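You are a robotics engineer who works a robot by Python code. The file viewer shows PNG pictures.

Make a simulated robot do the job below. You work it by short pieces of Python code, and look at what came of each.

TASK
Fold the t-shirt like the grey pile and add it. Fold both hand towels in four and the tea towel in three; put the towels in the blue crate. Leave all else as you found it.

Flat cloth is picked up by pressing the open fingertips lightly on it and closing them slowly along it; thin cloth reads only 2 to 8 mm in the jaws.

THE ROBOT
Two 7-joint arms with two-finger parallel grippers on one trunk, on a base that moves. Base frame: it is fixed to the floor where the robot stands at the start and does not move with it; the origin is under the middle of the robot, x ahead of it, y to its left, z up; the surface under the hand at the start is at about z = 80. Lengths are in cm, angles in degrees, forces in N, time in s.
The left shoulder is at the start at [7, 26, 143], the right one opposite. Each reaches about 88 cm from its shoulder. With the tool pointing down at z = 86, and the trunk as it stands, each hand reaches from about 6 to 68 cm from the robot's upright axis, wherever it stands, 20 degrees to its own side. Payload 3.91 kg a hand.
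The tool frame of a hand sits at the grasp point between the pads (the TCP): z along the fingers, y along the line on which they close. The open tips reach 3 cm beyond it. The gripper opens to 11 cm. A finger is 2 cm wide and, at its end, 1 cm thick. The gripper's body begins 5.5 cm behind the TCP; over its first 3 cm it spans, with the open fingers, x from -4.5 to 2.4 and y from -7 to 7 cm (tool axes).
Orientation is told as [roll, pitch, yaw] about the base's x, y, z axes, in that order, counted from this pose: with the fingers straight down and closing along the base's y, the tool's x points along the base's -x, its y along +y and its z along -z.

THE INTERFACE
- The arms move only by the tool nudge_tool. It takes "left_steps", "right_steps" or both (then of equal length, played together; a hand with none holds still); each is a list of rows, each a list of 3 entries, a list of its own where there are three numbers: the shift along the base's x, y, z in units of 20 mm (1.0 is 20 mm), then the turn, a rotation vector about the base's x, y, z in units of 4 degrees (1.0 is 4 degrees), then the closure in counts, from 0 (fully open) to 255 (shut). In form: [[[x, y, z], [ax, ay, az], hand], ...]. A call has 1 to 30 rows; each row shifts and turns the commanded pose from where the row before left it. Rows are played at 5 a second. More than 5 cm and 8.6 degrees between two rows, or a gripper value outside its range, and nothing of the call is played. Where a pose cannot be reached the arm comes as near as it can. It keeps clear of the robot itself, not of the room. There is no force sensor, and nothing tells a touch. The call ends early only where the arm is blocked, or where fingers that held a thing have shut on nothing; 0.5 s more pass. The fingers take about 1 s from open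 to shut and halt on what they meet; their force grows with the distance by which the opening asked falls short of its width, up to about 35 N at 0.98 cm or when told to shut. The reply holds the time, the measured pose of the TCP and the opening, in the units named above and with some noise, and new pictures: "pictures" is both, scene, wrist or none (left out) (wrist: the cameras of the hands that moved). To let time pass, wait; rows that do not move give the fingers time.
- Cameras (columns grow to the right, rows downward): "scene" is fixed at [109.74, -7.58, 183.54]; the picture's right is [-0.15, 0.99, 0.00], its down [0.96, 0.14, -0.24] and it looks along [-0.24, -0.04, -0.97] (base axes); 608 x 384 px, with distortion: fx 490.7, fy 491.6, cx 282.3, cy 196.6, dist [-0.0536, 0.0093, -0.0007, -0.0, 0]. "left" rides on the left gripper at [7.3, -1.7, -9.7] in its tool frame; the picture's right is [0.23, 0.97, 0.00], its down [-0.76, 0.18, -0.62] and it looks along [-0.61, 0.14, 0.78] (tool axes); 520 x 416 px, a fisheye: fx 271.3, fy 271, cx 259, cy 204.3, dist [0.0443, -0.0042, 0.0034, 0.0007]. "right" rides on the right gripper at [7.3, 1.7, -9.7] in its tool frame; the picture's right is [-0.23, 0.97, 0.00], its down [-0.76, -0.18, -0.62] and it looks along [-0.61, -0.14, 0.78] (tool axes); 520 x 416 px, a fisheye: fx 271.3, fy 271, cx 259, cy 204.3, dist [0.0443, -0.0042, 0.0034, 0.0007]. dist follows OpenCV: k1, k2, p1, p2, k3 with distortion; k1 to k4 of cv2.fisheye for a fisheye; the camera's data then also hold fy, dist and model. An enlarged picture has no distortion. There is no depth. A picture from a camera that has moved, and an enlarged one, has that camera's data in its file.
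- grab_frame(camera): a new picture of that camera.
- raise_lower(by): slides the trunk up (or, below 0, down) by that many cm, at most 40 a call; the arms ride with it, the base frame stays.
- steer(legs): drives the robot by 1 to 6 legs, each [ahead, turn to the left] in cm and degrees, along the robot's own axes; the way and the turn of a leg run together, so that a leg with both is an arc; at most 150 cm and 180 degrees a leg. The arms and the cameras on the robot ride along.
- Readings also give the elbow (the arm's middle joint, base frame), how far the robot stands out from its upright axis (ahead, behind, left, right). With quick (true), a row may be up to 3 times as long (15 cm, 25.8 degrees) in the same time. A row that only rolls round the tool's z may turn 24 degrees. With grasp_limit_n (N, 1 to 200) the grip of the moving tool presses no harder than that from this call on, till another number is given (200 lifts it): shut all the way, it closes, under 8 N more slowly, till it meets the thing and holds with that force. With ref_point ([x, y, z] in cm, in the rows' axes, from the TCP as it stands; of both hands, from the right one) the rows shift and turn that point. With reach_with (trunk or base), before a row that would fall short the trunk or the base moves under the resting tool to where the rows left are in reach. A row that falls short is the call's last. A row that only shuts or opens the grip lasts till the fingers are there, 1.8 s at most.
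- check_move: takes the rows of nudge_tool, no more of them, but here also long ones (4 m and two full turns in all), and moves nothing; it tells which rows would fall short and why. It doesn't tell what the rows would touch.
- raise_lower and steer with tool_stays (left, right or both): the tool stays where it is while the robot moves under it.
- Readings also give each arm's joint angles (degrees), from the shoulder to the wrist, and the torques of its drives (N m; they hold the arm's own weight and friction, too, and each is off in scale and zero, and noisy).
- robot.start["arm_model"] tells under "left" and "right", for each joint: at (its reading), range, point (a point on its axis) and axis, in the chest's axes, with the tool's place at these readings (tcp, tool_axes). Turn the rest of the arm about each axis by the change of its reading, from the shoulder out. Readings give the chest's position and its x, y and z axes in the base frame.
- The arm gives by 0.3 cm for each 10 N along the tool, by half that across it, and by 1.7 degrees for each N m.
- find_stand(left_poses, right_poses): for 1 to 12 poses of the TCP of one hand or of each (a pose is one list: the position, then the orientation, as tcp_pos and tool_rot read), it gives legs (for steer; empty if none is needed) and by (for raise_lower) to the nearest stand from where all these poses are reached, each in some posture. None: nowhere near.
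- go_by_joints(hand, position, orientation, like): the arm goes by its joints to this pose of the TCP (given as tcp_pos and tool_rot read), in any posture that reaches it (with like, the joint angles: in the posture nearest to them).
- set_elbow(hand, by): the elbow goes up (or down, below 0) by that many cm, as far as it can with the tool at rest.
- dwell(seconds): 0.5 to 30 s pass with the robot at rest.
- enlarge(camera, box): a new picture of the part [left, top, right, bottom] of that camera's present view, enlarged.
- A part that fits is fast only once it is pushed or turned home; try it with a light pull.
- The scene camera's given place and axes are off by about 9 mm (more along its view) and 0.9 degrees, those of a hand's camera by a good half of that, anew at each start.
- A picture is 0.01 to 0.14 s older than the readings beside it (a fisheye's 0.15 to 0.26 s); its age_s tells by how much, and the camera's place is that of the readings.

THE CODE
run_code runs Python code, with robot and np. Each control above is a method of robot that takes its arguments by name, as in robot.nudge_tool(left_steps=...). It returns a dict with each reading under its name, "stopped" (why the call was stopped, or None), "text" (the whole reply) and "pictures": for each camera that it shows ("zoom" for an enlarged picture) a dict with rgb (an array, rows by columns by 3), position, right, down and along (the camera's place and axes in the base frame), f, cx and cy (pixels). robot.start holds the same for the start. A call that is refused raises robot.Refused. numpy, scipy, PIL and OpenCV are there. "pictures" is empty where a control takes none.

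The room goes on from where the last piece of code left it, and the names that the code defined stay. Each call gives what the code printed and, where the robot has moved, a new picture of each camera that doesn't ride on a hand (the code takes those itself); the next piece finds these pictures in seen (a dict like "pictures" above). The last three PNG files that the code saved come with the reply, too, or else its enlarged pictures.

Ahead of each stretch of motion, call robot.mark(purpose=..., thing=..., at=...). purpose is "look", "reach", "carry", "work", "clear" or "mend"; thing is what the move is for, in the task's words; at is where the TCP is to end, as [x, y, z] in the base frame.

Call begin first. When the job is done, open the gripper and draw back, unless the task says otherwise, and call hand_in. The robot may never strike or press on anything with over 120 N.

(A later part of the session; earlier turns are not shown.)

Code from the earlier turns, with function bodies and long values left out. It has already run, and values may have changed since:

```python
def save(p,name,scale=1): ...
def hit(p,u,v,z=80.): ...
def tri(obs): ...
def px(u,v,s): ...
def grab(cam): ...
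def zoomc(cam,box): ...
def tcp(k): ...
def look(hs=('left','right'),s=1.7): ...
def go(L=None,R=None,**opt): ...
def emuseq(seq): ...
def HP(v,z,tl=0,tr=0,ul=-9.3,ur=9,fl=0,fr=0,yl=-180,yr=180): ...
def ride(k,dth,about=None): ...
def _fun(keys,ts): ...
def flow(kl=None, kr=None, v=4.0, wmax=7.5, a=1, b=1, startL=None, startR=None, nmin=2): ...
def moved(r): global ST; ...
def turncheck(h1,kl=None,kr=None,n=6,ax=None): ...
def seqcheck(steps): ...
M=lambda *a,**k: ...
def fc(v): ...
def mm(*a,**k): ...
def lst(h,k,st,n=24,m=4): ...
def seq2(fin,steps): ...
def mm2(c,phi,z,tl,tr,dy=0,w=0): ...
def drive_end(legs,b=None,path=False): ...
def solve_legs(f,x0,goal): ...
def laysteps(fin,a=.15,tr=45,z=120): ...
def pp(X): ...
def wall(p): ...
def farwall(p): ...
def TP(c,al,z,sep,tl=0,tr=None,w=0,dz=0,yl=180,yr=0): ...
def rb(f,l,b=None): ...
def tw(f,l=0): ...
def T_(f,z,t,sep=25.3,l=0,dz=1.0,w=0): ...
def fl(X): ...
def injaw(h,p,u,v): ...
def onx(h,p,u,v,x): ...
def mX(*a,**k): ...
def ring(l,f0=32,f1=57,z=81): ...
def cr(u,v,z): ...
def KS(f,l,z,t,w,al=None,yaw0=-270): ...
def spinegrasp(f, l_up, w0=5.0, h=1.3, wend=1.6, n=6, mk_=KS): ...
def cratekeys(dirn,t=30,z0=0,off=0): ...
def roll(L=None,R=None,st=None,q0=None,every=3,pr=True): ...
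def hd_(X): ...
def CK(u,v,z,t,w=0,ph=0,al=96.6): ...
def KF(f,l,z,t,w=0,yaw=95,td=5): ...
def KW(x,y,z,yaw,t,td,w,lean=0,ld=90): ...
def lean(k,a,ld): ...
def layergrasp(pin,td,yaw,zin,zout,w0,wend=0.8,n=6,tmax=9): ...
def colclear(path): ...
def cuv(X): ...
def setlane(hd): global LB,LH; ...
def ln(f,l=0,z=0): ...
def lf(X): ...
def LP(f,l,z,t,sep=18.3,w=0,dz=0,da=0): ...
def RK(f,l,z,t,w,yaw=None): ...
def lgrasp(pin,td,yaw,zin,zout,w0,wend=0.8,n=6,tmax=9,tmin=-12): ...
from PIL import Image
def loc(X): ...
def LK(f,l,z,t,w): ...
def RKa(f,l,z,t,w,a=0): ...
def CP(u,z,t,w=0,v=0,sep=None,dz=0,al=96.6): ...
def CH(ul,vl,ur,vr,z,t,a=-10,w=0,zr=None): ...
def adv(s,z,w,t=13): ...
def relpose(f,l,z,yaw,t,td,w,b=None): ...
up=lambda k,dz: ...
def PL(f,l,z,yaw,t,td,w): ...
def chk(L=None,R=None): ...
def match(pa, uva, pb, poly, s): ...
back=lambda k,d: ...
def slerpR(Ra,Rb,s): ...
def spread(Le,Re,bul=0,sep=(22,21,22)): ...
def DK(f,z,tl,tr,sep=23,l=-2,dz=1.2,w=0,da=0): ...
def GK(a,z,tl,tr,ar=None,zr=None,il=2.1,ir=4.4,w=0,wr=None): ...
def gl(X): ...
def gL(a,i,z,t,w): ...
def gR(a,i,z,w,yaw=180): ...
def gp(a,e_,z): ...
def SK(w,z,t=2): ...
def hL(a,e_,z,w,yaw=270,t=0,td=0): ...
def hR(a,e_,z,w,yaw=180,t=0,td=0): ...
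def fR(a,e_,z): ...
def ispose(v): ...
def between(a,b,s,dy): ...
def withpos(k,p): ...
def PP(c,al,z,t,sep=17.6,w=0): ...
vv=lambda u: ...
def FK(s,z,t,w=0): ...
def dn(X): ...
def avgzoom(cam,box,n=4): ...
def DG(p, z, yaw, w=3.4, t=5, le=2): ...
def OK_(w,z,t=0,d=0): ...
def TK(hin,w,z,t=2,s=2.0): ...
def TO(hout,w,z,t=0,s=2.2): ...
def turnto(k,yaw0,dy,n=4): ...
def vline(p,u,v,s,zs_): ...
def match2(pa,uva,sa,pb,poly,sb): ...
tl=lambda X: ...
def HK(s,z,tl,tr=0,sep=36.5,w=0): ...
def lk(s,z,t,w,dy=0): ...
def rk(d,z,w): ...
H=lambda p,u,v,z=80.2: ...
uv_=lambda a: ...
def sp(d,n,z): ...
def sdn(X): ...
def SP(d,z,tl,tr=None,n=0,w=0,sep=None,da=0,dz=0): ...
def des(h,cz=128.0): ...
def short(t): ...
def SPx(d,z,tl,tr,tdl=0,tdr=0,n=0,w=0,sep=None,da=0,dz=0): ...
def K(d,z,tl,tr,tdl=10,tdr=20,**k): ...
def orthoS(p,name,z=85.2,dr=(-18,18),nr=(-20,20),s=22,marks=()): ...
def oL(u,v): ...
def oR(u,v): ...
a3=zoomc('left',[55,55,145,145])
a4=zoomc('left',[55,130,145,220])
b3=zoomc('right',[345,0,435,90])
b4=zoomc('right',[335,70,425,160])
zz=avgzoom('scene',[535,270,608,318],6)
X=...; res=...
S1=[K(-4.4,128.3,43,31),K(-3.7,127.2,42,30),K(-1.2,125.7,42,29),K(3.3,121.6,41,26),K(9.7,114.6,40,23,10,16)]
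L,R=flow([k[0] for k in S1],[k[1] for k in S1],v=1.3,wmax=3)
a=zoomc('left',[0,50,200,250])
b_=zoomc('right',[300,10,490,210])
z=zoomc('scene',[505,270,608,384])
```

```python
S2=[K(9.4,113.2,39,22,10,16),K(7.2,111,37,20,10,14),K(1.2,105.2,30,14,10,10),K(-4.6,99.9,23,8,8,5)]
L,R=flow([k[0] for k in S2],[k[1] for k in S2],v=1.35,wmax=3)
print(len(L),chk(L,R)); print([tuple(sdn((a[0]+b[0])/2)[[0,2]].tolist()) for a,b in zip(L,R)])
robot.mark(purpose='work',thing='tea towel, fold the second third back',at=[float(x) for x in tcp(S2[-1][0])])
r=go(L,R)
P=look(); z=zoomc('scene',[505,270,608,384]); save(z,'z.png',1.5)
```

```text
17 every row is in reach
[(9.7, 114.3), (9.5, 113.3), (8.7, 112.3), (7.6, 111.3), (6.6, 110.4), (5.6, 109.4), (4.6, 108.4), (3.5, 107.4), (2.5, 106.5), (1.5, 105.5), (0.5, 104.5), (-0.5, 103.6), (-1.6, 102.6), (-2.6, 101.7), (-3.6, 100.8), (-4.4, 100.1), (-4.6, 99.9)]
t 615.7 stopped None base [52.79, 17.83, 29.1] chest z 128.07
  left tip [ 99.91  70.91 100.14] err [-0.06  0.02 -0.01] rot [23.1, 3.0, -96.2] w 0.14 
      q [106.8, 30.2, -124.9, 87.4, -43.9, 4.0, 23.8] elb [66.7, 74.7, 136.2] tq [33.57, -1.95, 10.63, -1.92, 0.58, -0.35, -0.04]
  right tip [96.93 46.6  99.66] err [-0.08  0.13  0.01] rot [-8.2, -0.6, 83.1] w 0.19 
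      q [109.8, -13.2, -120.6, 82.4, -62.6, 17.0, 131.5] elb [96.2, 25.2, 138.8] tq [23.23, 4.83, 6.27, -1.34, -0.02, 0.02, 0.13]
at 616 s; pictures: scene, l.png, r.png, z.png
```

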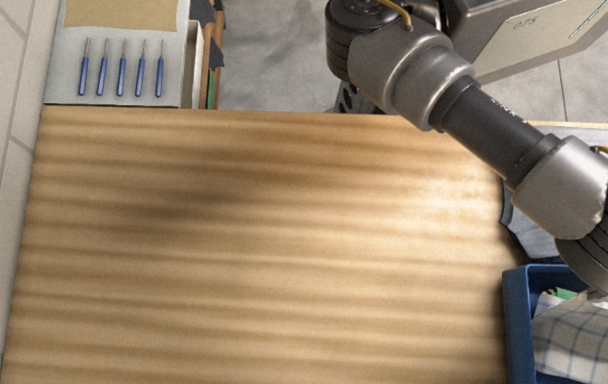

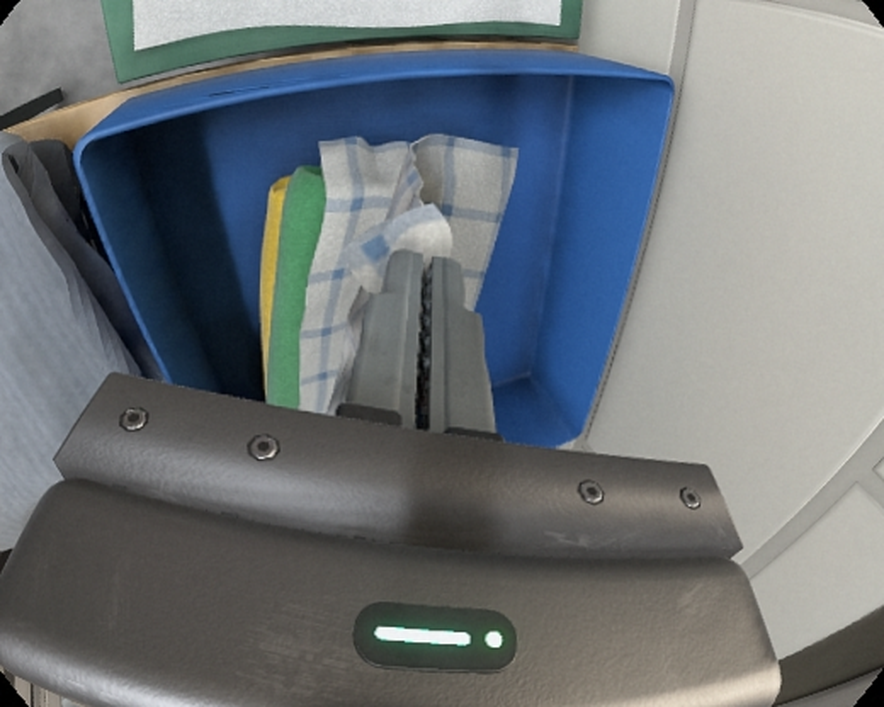

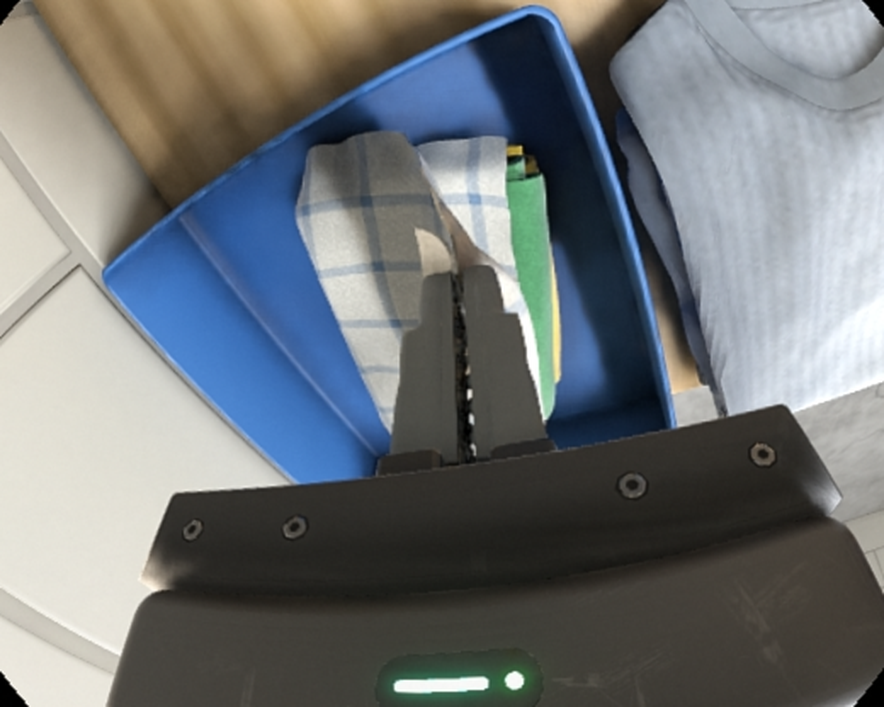

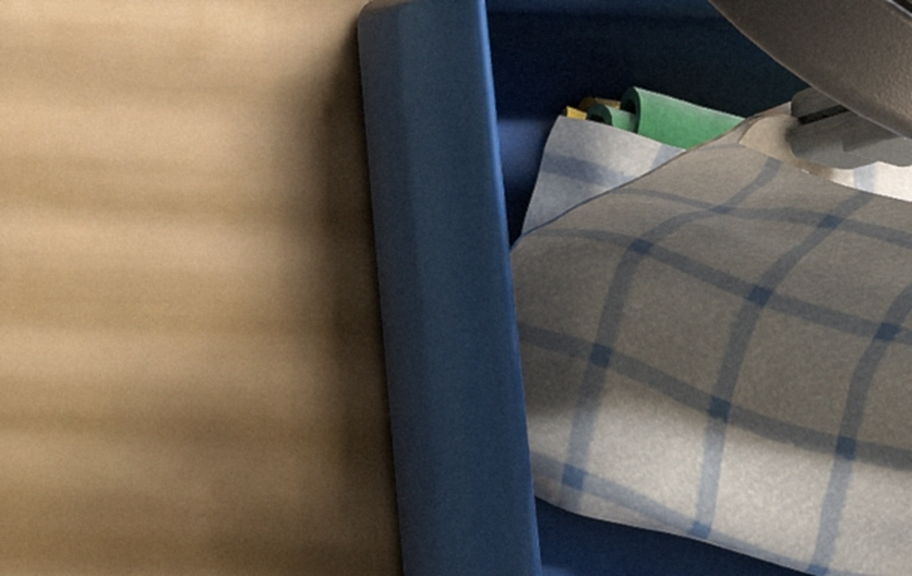

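```python
a=zoomc('left',[150,60,330,240]); b_=zoomc('right',[160,60,340,240])
save(a,'l.png',1.7); save(b_,'r.png',1.7)
Image.fromarray(np.hstack([orthoS(P['right'],None,s=16,z=85.3),orthoS(P['left'],None,s=16,z=85.3)])).save('o.png')
```

```text
at 616 s; pictures: l.png, r.png, o.png
```

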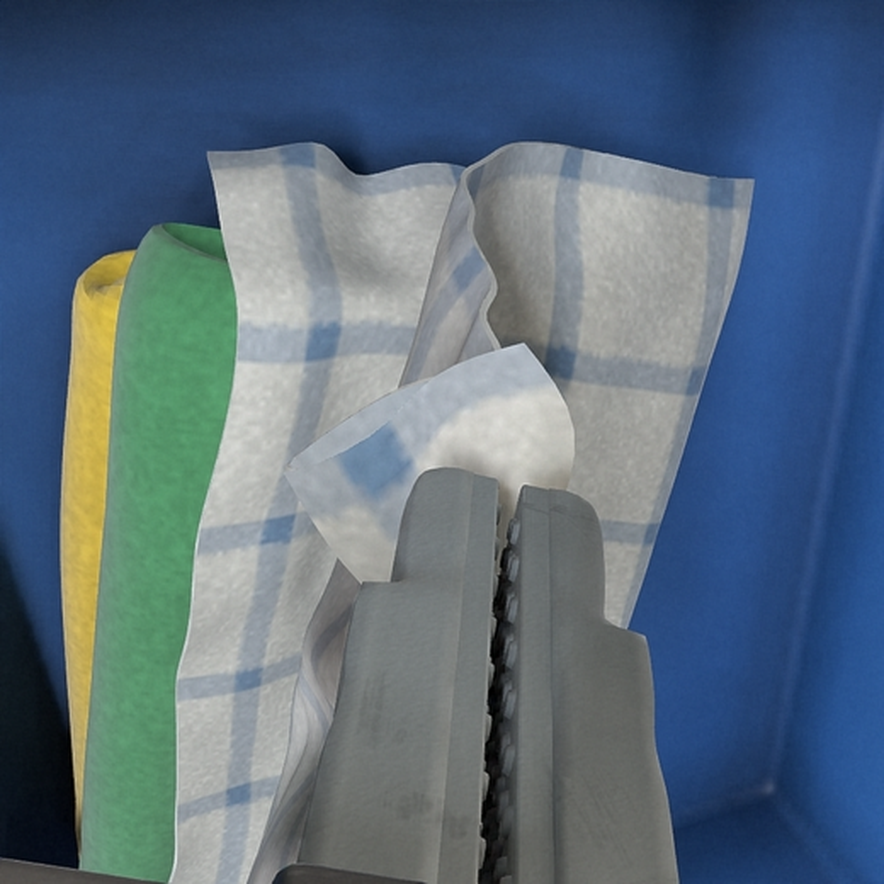

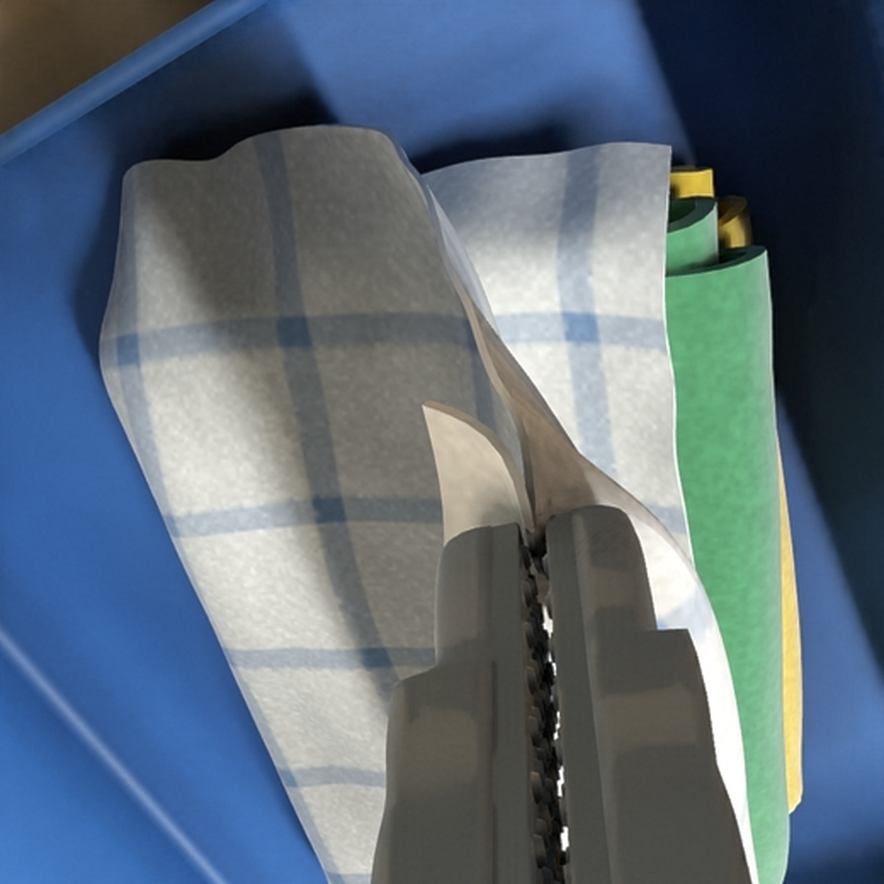

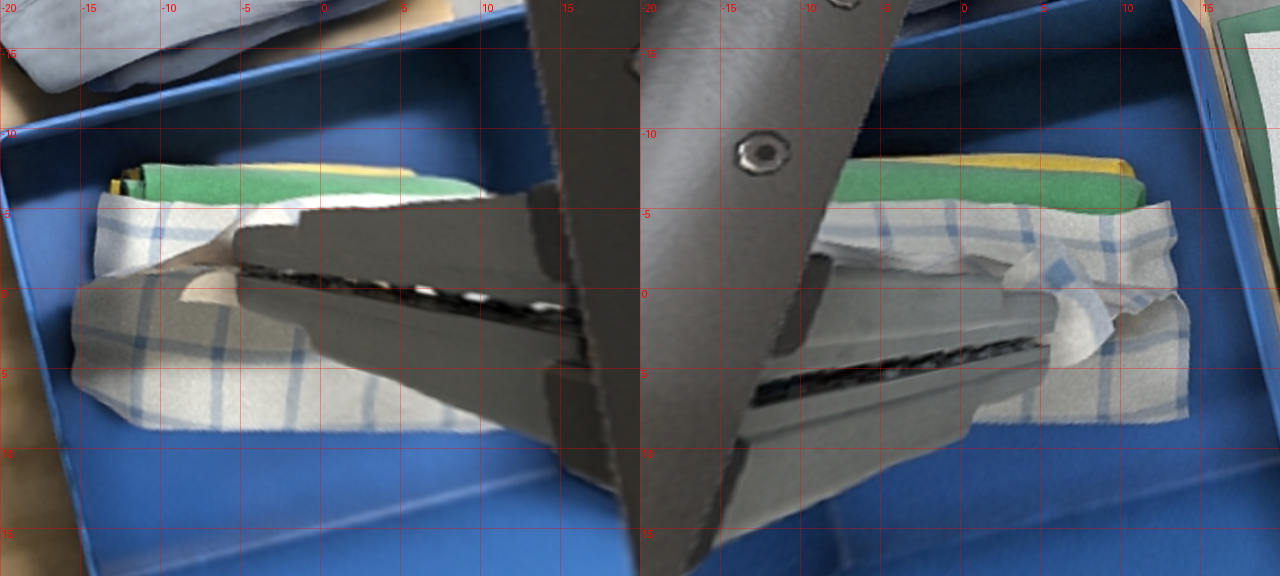

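```python
S3=[K(-4.2,98.6,23,8,8,5),K(-2.2,96.8,22,7,8,5,dz=.4),K(0.6,94,22,6,8,3,dz=.3),K(3.3,91,22,5,8,0,dz=.2),K(5.0,88.8,22,5,8,0,dz=.2),K(5.6,87.6,22,5,8,0,dz=.2)]
ext=[K(6.8,86.2,22,5,8,0,dz=.2),K(6.8,86.2,22,5,8,0,w=3),K(6,100,27,5,w=3)]
print(chk([k[0] for k in S3+ext],[k[1] for k in S3+ext]))
L,R=flow([k[0] for k in S3],[k[1] for k in S3],v=1.2,wmax=3)
print(len(L),chk(L,R)); print([tuple(sdn((a[0]+b[0])/2)[[0,2]].tolist()) for a,b in zip(L,R)])
robot.mark(purpose='work',thing='tea towel, fold the last third forward',at=[float(x) for x in tcp(S3[-1][0])])
r=go(L,R)
P=look(); z=zoomc('scene',[505,270,608,384]); save(z,'z.png',1.5)
```

```text
every row is in reach
16 every row is in reach
[(-4.6, 99.6), (-4.3, 98.8), (-3.7, 98.0), (-2.7, 97.2), (-1.8, 96.5), (-1.0, 95.6), (-0.2, 94.8), (0.6, 94.0), (1.4, 93.1), (2.2, 92.3), (3.0, 91.4), (3.7, 90.5), (4.5, 89.5), (5.1, 88.6), (5.5, 87.8), (5.6, 87.6)]
t 619.7 stopped None base [52.79, 17.83, 29.1] chest z 128.06
  left tip [110.08  69.65  87.64] err [-0.01 -0.01 -0.06] rot [22.0, 3.1, -96.4] w 0.14 
      q [86.8, 9.7, -125.0, 45.9, -38.6, 14.2, 13.6] elb [77.0, 65.6, 124.2] tq [39.06, 0.48, 6.79, -1.94, 0.67, -0.43, -0.03]
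  right tip [107.08  45.32  87.5 ] err [-0.06  0.08  0.  ] rot [-4.8, 0.0, 83.1] w 0.19 
      q [90.7, -10.1, -125.8, 55.3, -61.0, 15.4, 106.3] elb [99.1, 24.3, 126.7] tq [26.53, 0.86, 4.76, -2.3, -0.04, 0.0, 0.04]
at 620 s; pictures: scene, l.png, r.png, z.png
```

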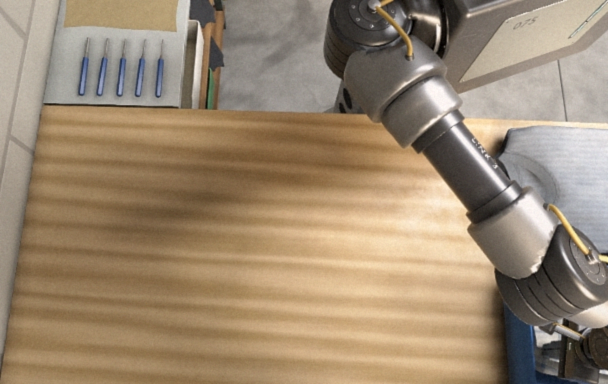

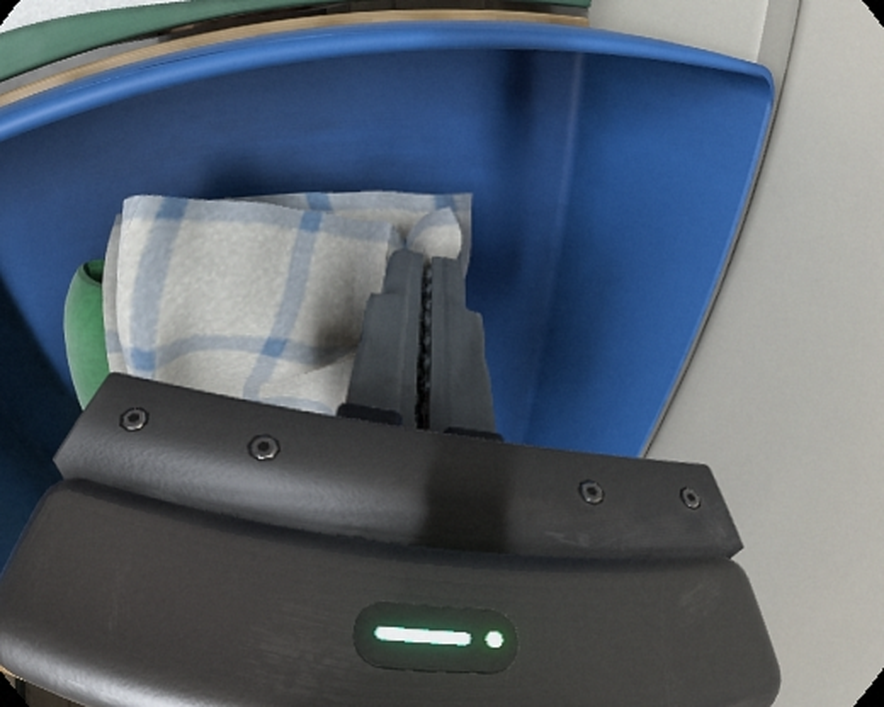

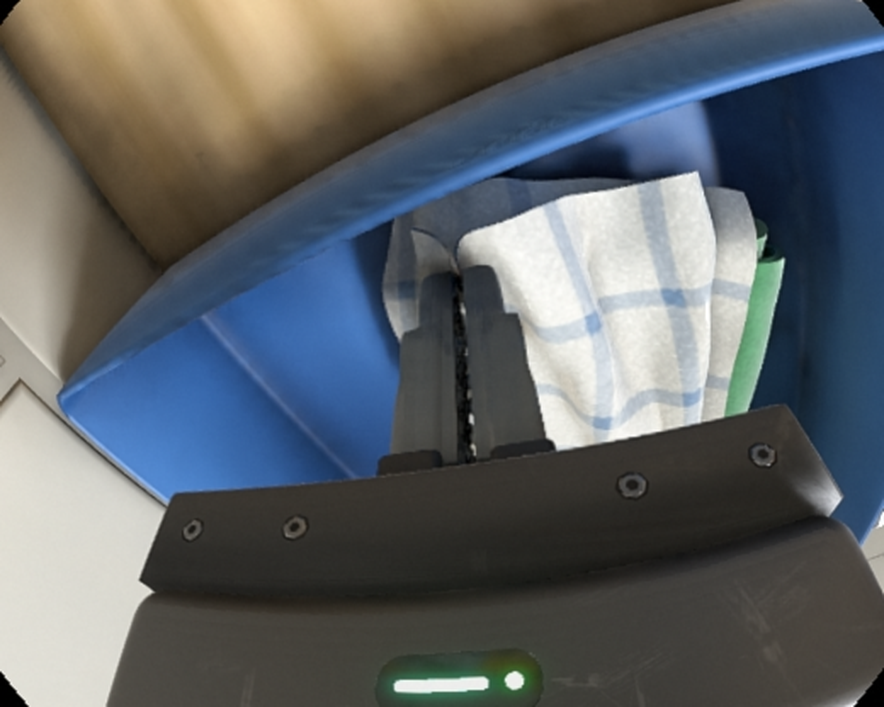

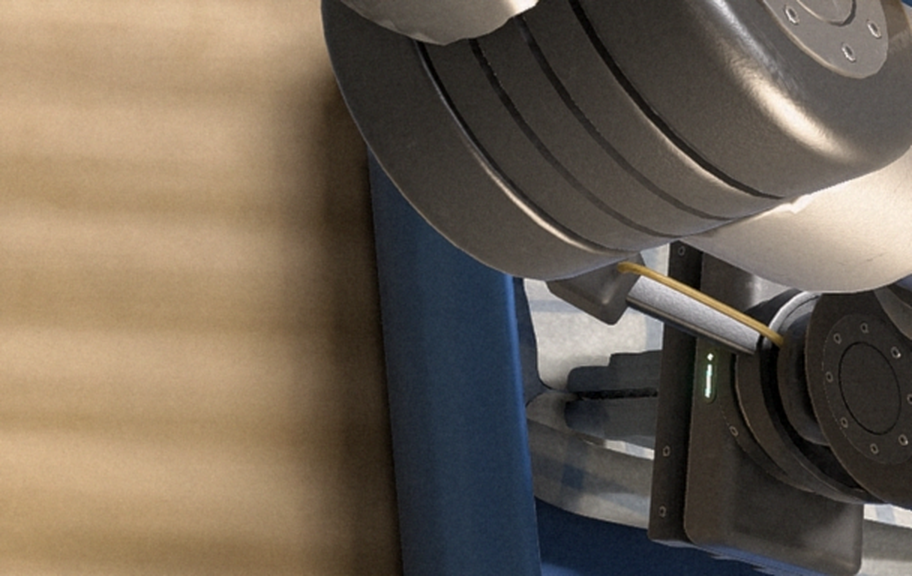

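```python
Image.fromarray(np.hstack([orthoS(P['right'],None,s=16,z=86),orthoS(P['left'],None,s=16,z=86)])).save('o.png')
a=zoomc('left',[50,60,300,260]); b_=zoomc('right',[210,60,470,260])
save(a,'l.png',1.8); save(b_,'r.png',1.8)
```

```text
at 620 s; pictures: o.png, l.png, r.png
```

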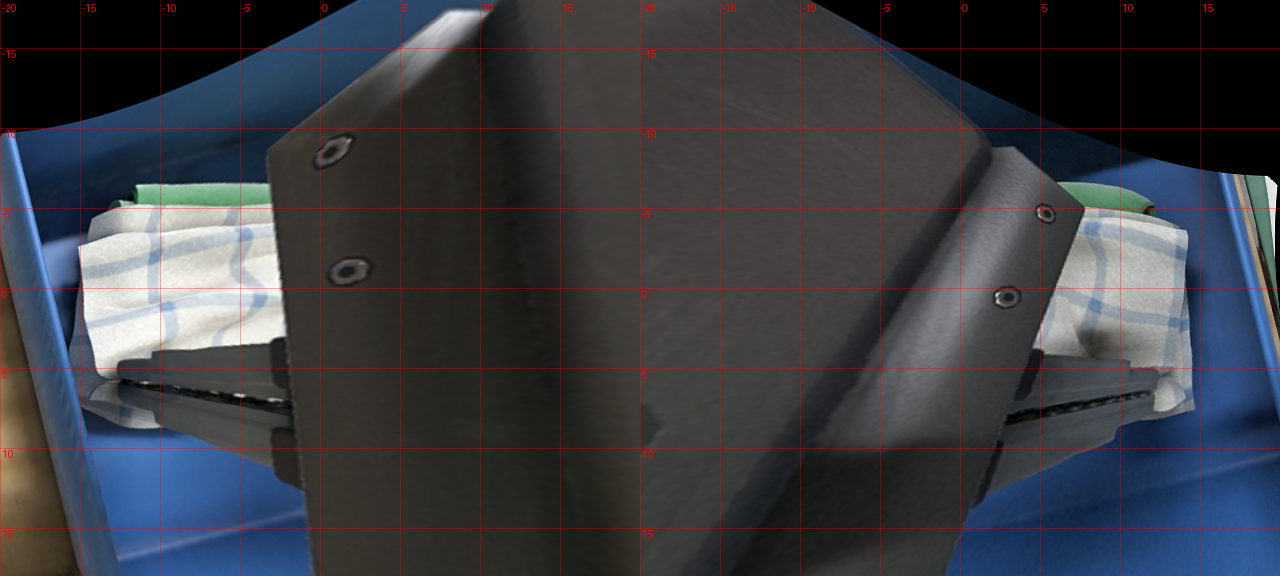

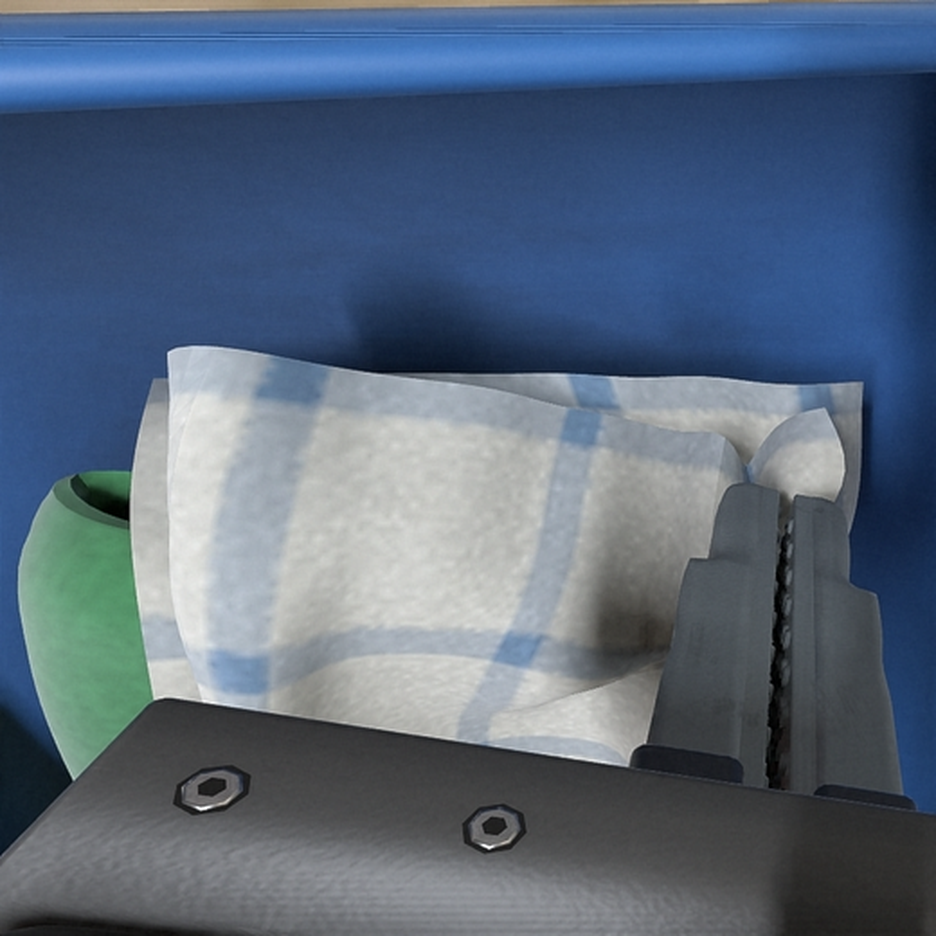

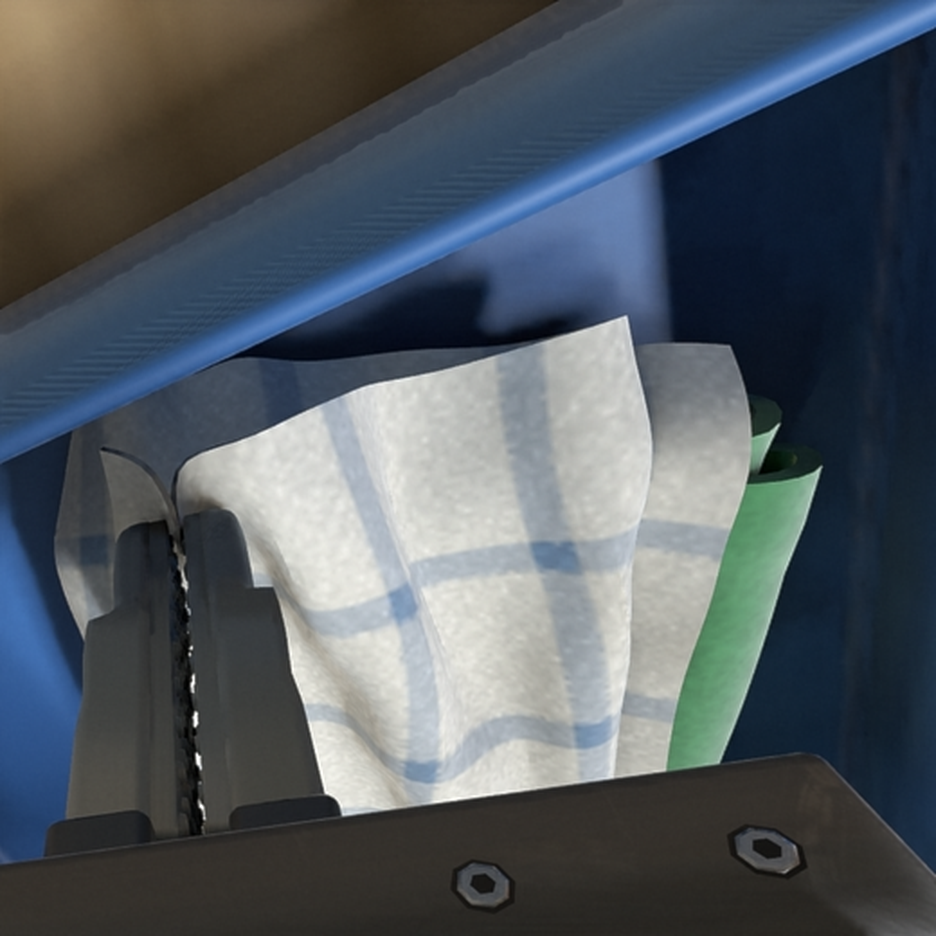

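```python
k1=K(5.9,85.9,22,5,8,0,dz=.1); k2=K(6.5,85.9,22,5,8,0,dz=.1,w=3.0)
L,R=flow([k1[0]],[k1[1]],v=0.9,wmax=3)
for i in range(1,5):
    L.append(between(k1[0],k2[0],i/4)); R.append(between(k1[1],k2[1],i/4))
L+= [k2[0]]*2; R+=[k2[1]]*2
print(len(L),chk(L,R),[round(x[2],2) for x in L])
robot.mark(purpose='clear',thing='tea towel, set its edge down and let go',at=[float(x) for x in tcp(k2[0])])
r=go(L,R)
P=look()
```

```text
Traceback (most recent call last):
  File "code304", line 5, in <module>
    L.append(between(k1[0],k2[0],i/4)); R.append(between(k1[1],k2[1],i/4))
             ~~~~~~~^^^^^^^^^^^^^^^^^
TypeError: between() missing 1 required positional argument: 'dy'
at 620 s; pictures: none, as the robot has not moved
```

```python
def mix(p,q,s): return (np.array(p[0])*(1-s)+np.array(q[0])*s,p[1],p[2]*(1-s)+q[2]*s)
L,R=flow([k1[0]],[k1[1]],v=0.9,wmax=3)
for i in range(1,5):
    L.append(mix(k1[0],k2[0],i/4)); R.append(mix(k1[1],k2[1],i/4))
L+= [k2[0]]*2; R+=[k2[1]]*2
print(len(L),chk(L,R),[round(x[2],2) for x in L])
robot.mark(purpose='clear',thing='tea towel, set its edge down and let go',at=[float(x) for x in tcp(k2[0])])
r=go(L,R)
P=look()
```

```text
10 every row is in reach [0.0, 0.0, 0.0, 0.0, 0.75, 1.5, 2.25, 3.0, 3.0, 3.0]
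t 621.9 stopped None base [52.79, 17.83, 29.1] chest z 128.04
  left tip [111.    69.6   85.93] err [ 0.01  0.04 -0.02] rot [21.9, 3.0, -96.5] w 3.0 
      q [83.8, 6.2, -126.5, 37.7, -37.5, 18.0, 12.1] elb [78.0, 63.5, 122.1] tq [38.66, -0.35, 5.46, -2.28, 0.68, -0.34, -0.02]
  right tip [108.01  45.19  85.81] err [-0.02  0.06 -0.04] rot [-4.7, 0.0, 83.0] w 3.07 
      q [87.3, -10.5, -124.4, 49.5, -62.4, 14.5, 101.5] elb [98.8, 24.5, 124.6] tq [27.0, -0.66, 4.49, -1.28, 0.1, 0.02, 0.05]
at 622 s; pictures: scene, l.png, r.png
```

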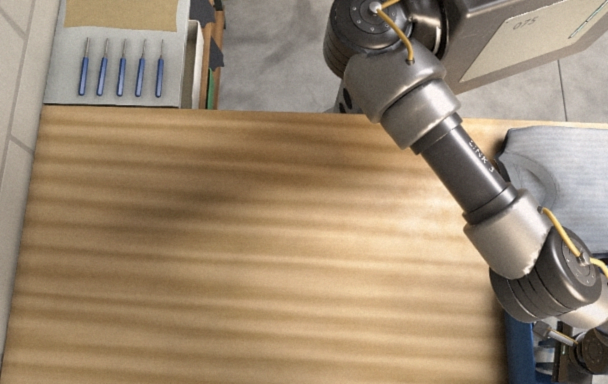

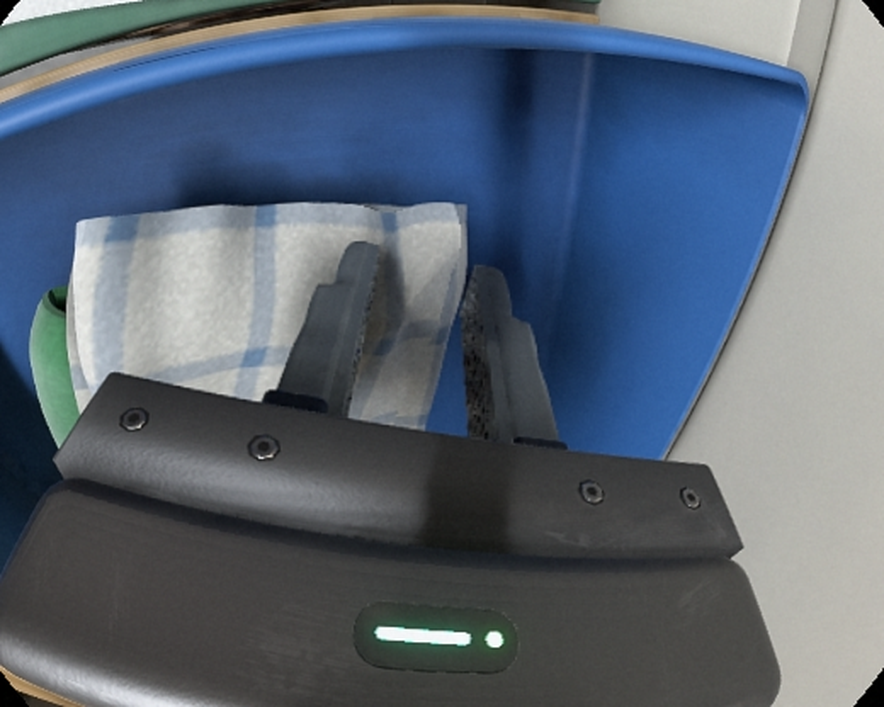

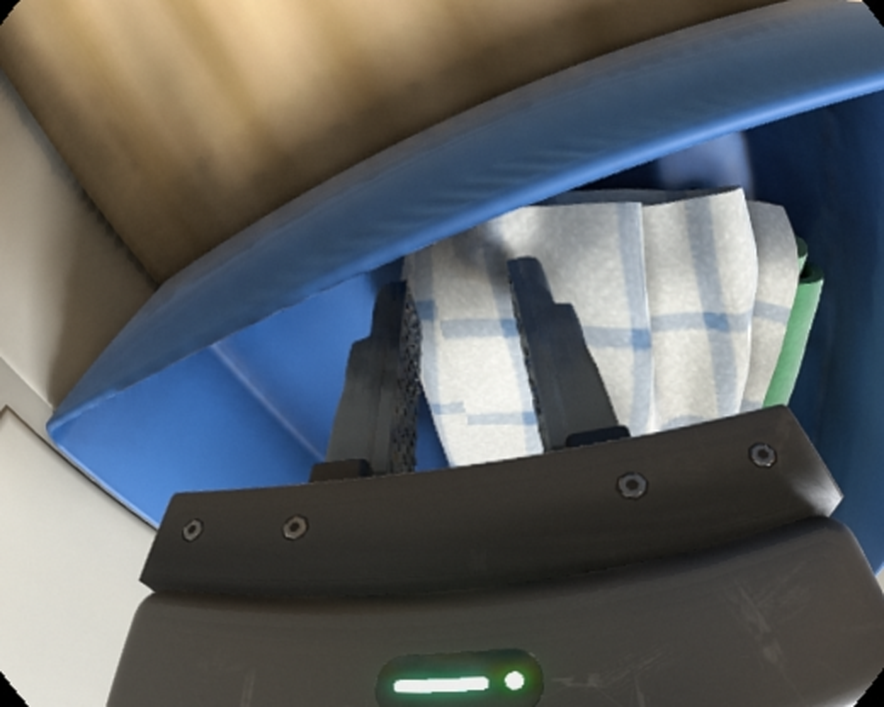

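```python
ks=[K(6.4,92,23,5,8,0,dz=0,w=3.0),K(4,101,22,5,8,3,dz=0,w=6,sep=26),K(0,110,20,8,10,10,dz=0,w=11,sep=29,n=-1)]
L,R=flow([k[0] for k in ks],[k[1] for k in ks],v=2.8,wmax=4)
print(len(L),chk(L,R))
robot.mark(purpose='clear',thing='tea towel, draw the hands out of the crate',at=[float(x) for x in tcp(ks[-1][0])])
r=go(L,R)
P=look(); z=avgzoom('scene',[505,270,608,384],4); save(z,'z.png',1.5)
```

```text
11 every row is in reach
t 624.6 stopped None base [52.79, 17.83, 29.1] chest z 127.98
  left tip [104.72  71.8  109.93] err [ 0.02  0.08 -0.07] rot [19.8, 3.5, -96.3] w 10.94 
      q [112.8, 20.8, -121.6, 69.1, -56.0, 19.6, 17.9] elb [70.5, 70.1, 140.6] tq [36.75, -1.87, 9.25, -2.71, 0.57, -0.24, -0.08]
  right tip [101.15  43.07 110.01] err [-0.07  0.14  0.01] rot [-7.8, -1.4, 83.1] w 10.97 
      q [119.3, -3.6, -114.7, 86.3, -69.0, 23.7, 124.7] elb [98.1, 19.2, 145.2] tq [23.24, 4.42, 6.29, -2.89, -0.02, -0.06, 0.06]
at 625 s; pictures: scene, l.png, r.png, z.png
```

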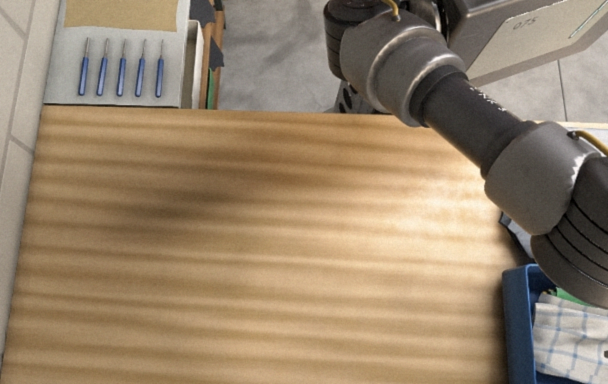

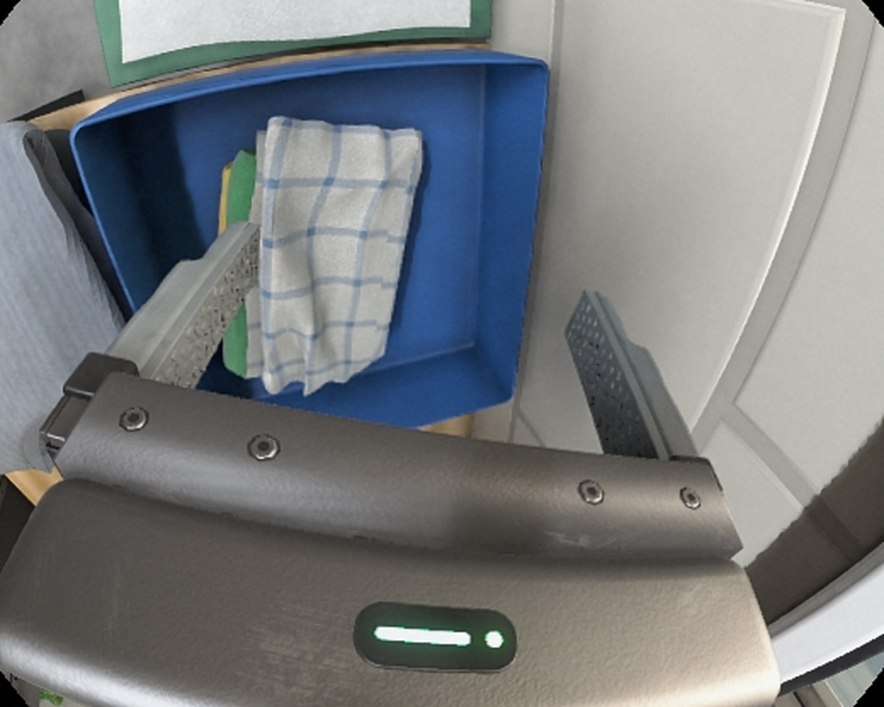

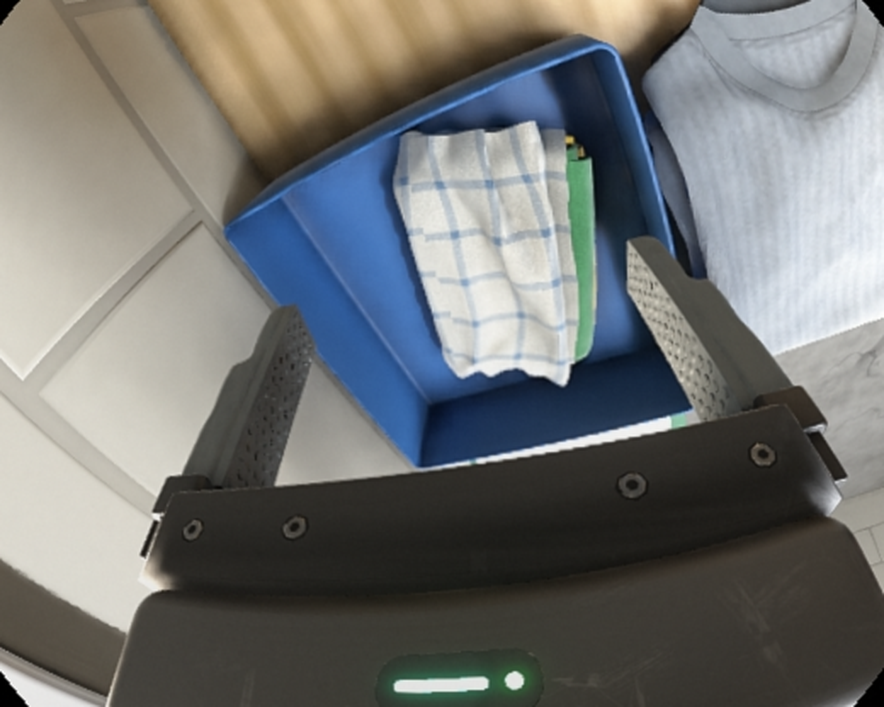

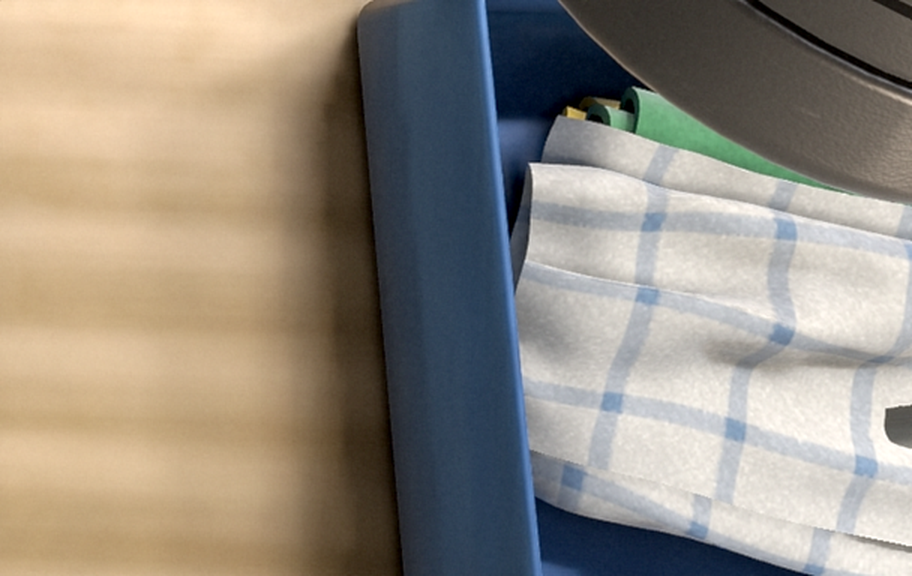

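```python
a=zoomc('left',[110,55,290,245]); b_=zoomc('right',[205,55,385,245])
save(a,'l.png',1.8); save(b_,'r.png',1.8)
Image.fromarray(np.hstack([orthoS(b_,None,s=18,z=85.6,dr=(-13,13)),orthoS(a,None,s=18,z=85.6,dr=(-13,13))])).save('o.png')
```

```text
at 625 s; pictures: l.png, r.png, o.png
```

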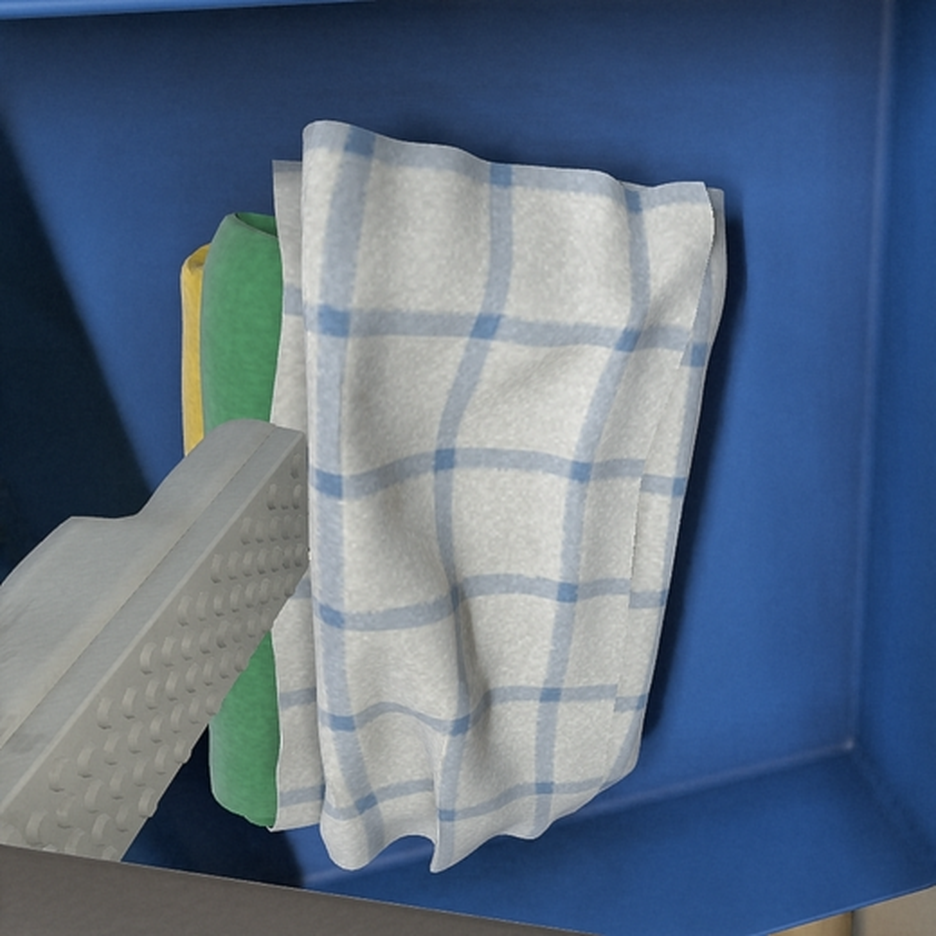

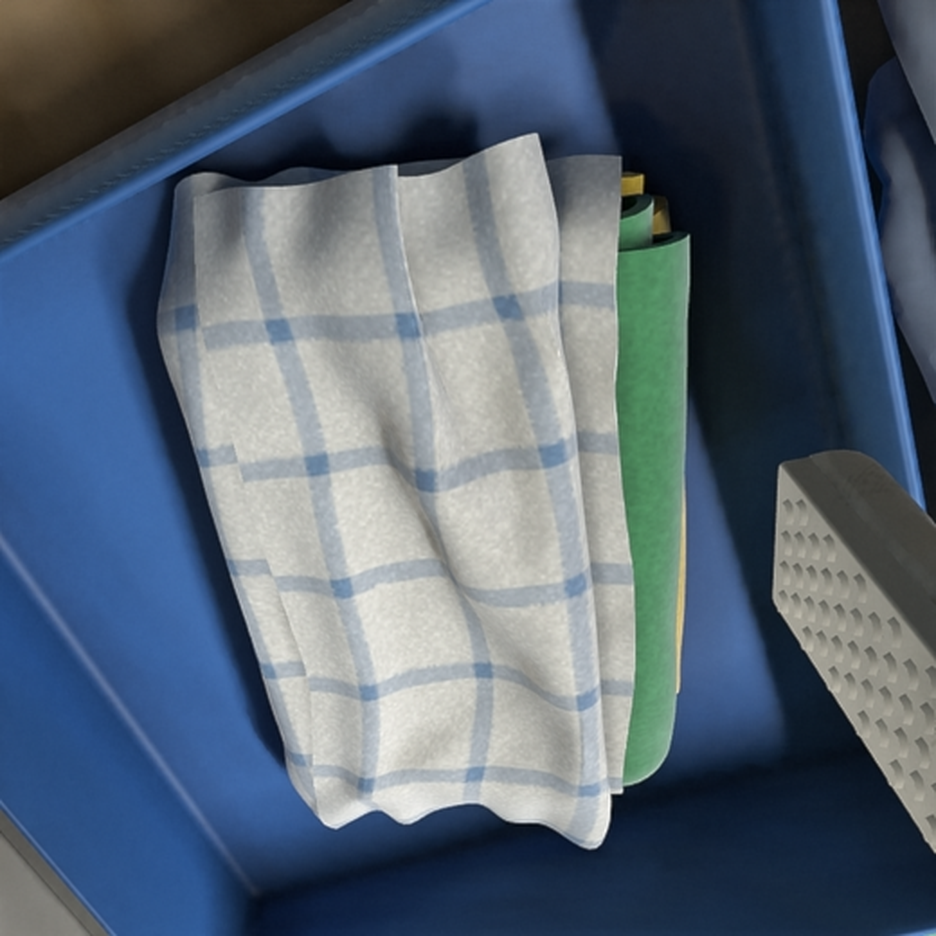

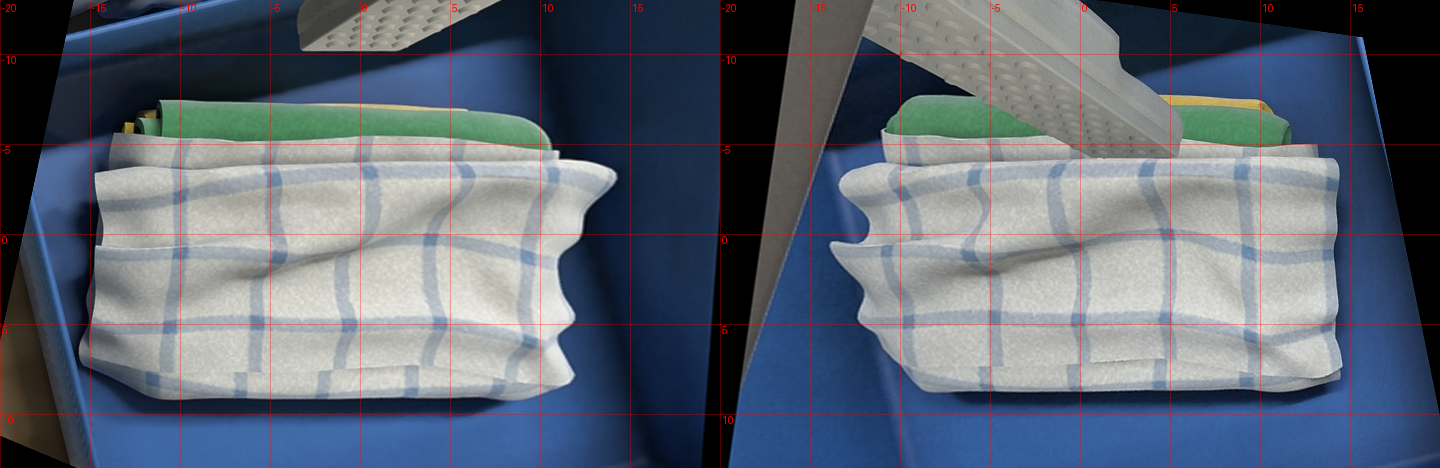

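```python
prs={'s7':[((333,322),(590,790)),((330,484),(586,700)),((329,616),(575,585)),((340,723),(553,455)),((365,802),(508,307))],
's8':[((486,326),(474,776)),((445,460),(483,670)),((456,590),(466,592)),((459,726),(426,480)),((447,817),(408,324))],
's9':[((626,340),(370,775)),((578,472),(368,691)),((567,592),(341,588)),((549,694),(316,464)),((544,795),(278,330))],
'edge':[((704,182),(334,828)),((644,473),(306,680)),((632,584),(270,582)),((616,690),(242,472))],
'fold1':[((676,485),(270,668)),((655,600),(240,568)),((637,704),(205,458))],
'hem':[((281,700),(618,444)),((282,799),(617,294))],
'ridge':[((436,871),(397,165)),((340,868),(538,134)),((322,121),(595,848))]}
for k,v in prs.items():
    out=[]
    for p_,q_ in v:
        X,res=tri([(a,*px(*p_,1.8)),(b_,*px(*q_,1.8))]); out.append((sdn(X).tolist(),round(float(res[0]),2)))
    print(k,out)
```

```text
s7 [([-3.4, 9.4, 87.0], 0.12), ([-3.5, 4.5, 87.3], 0.11), ([-3.5, -0.4, 87.0], 0.15), ([-3.1, -5.2, 86.5], 0.13), ([-2.2, -9.9, 85.4], 0.1)]
s8 [([1.2, 9.4, 85.6], 0.15), ([0.3, 4.5, 84.8], 0.12), ([0.6, 0.1, 85.9], 0.07), ([1.0, -5.2, 86.9], 0.11), ([0.9, -10.3, 86.2], 0.07)]
s9 [([5.8, 9.3, 85.1], 0.03), ([4.9, 4.6, 85.2], 0.19), ([5.1, -0.3, 85.1], 0.16), ([5.0, -5.3, 84.7], 0.17), ([5.2, -10.4, 85.0], 0.12)]
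edge [([8.5, 14.2, 83.1], 0.19), ([7.6, 4.3, 84.4], 0.15), ([7.9, -0.5, 84.2], 0.2), ([7.9, -5.4, 84.4], 0.12)]
fold1 [([9.0, 3.8, 84.0], 0.16), ([9.0, -1.2, 84.1], 0.17), ([9.0, -6.1, 84.4], 0.2)]
hem [([-5.2, -4.8, 85.6], 0.05), ([-5.3, -9.7, 85.3], 0.02)]
ridge [([0.7, -14.5, 84.9], 0.04), ([-3.3, -14.4, 84.4], 0.14), ([-3.5, 14.4, 85.4], 0.2)]
at 625 s; pictures: none, as the robot has not moved
```

```python
s0=robot.start['pictures']['scene']['rgb'].astype(np.uint8); s1=grab('scene')['rgb'].astype(np.uint8)
Image.fromarray(np.vstack([s0,s1])).resize((912,1152),Image.BICUBIC).save('z.png')
q=zoomc('right',[340,0,520,240]); save(q,'r.png',1.6)
q2=zoomc('left',[0,30,180,300]); save(q2,'l.png',1.6)
```

```text
at 625 s; pictures: z.png, r.png, l.png
```

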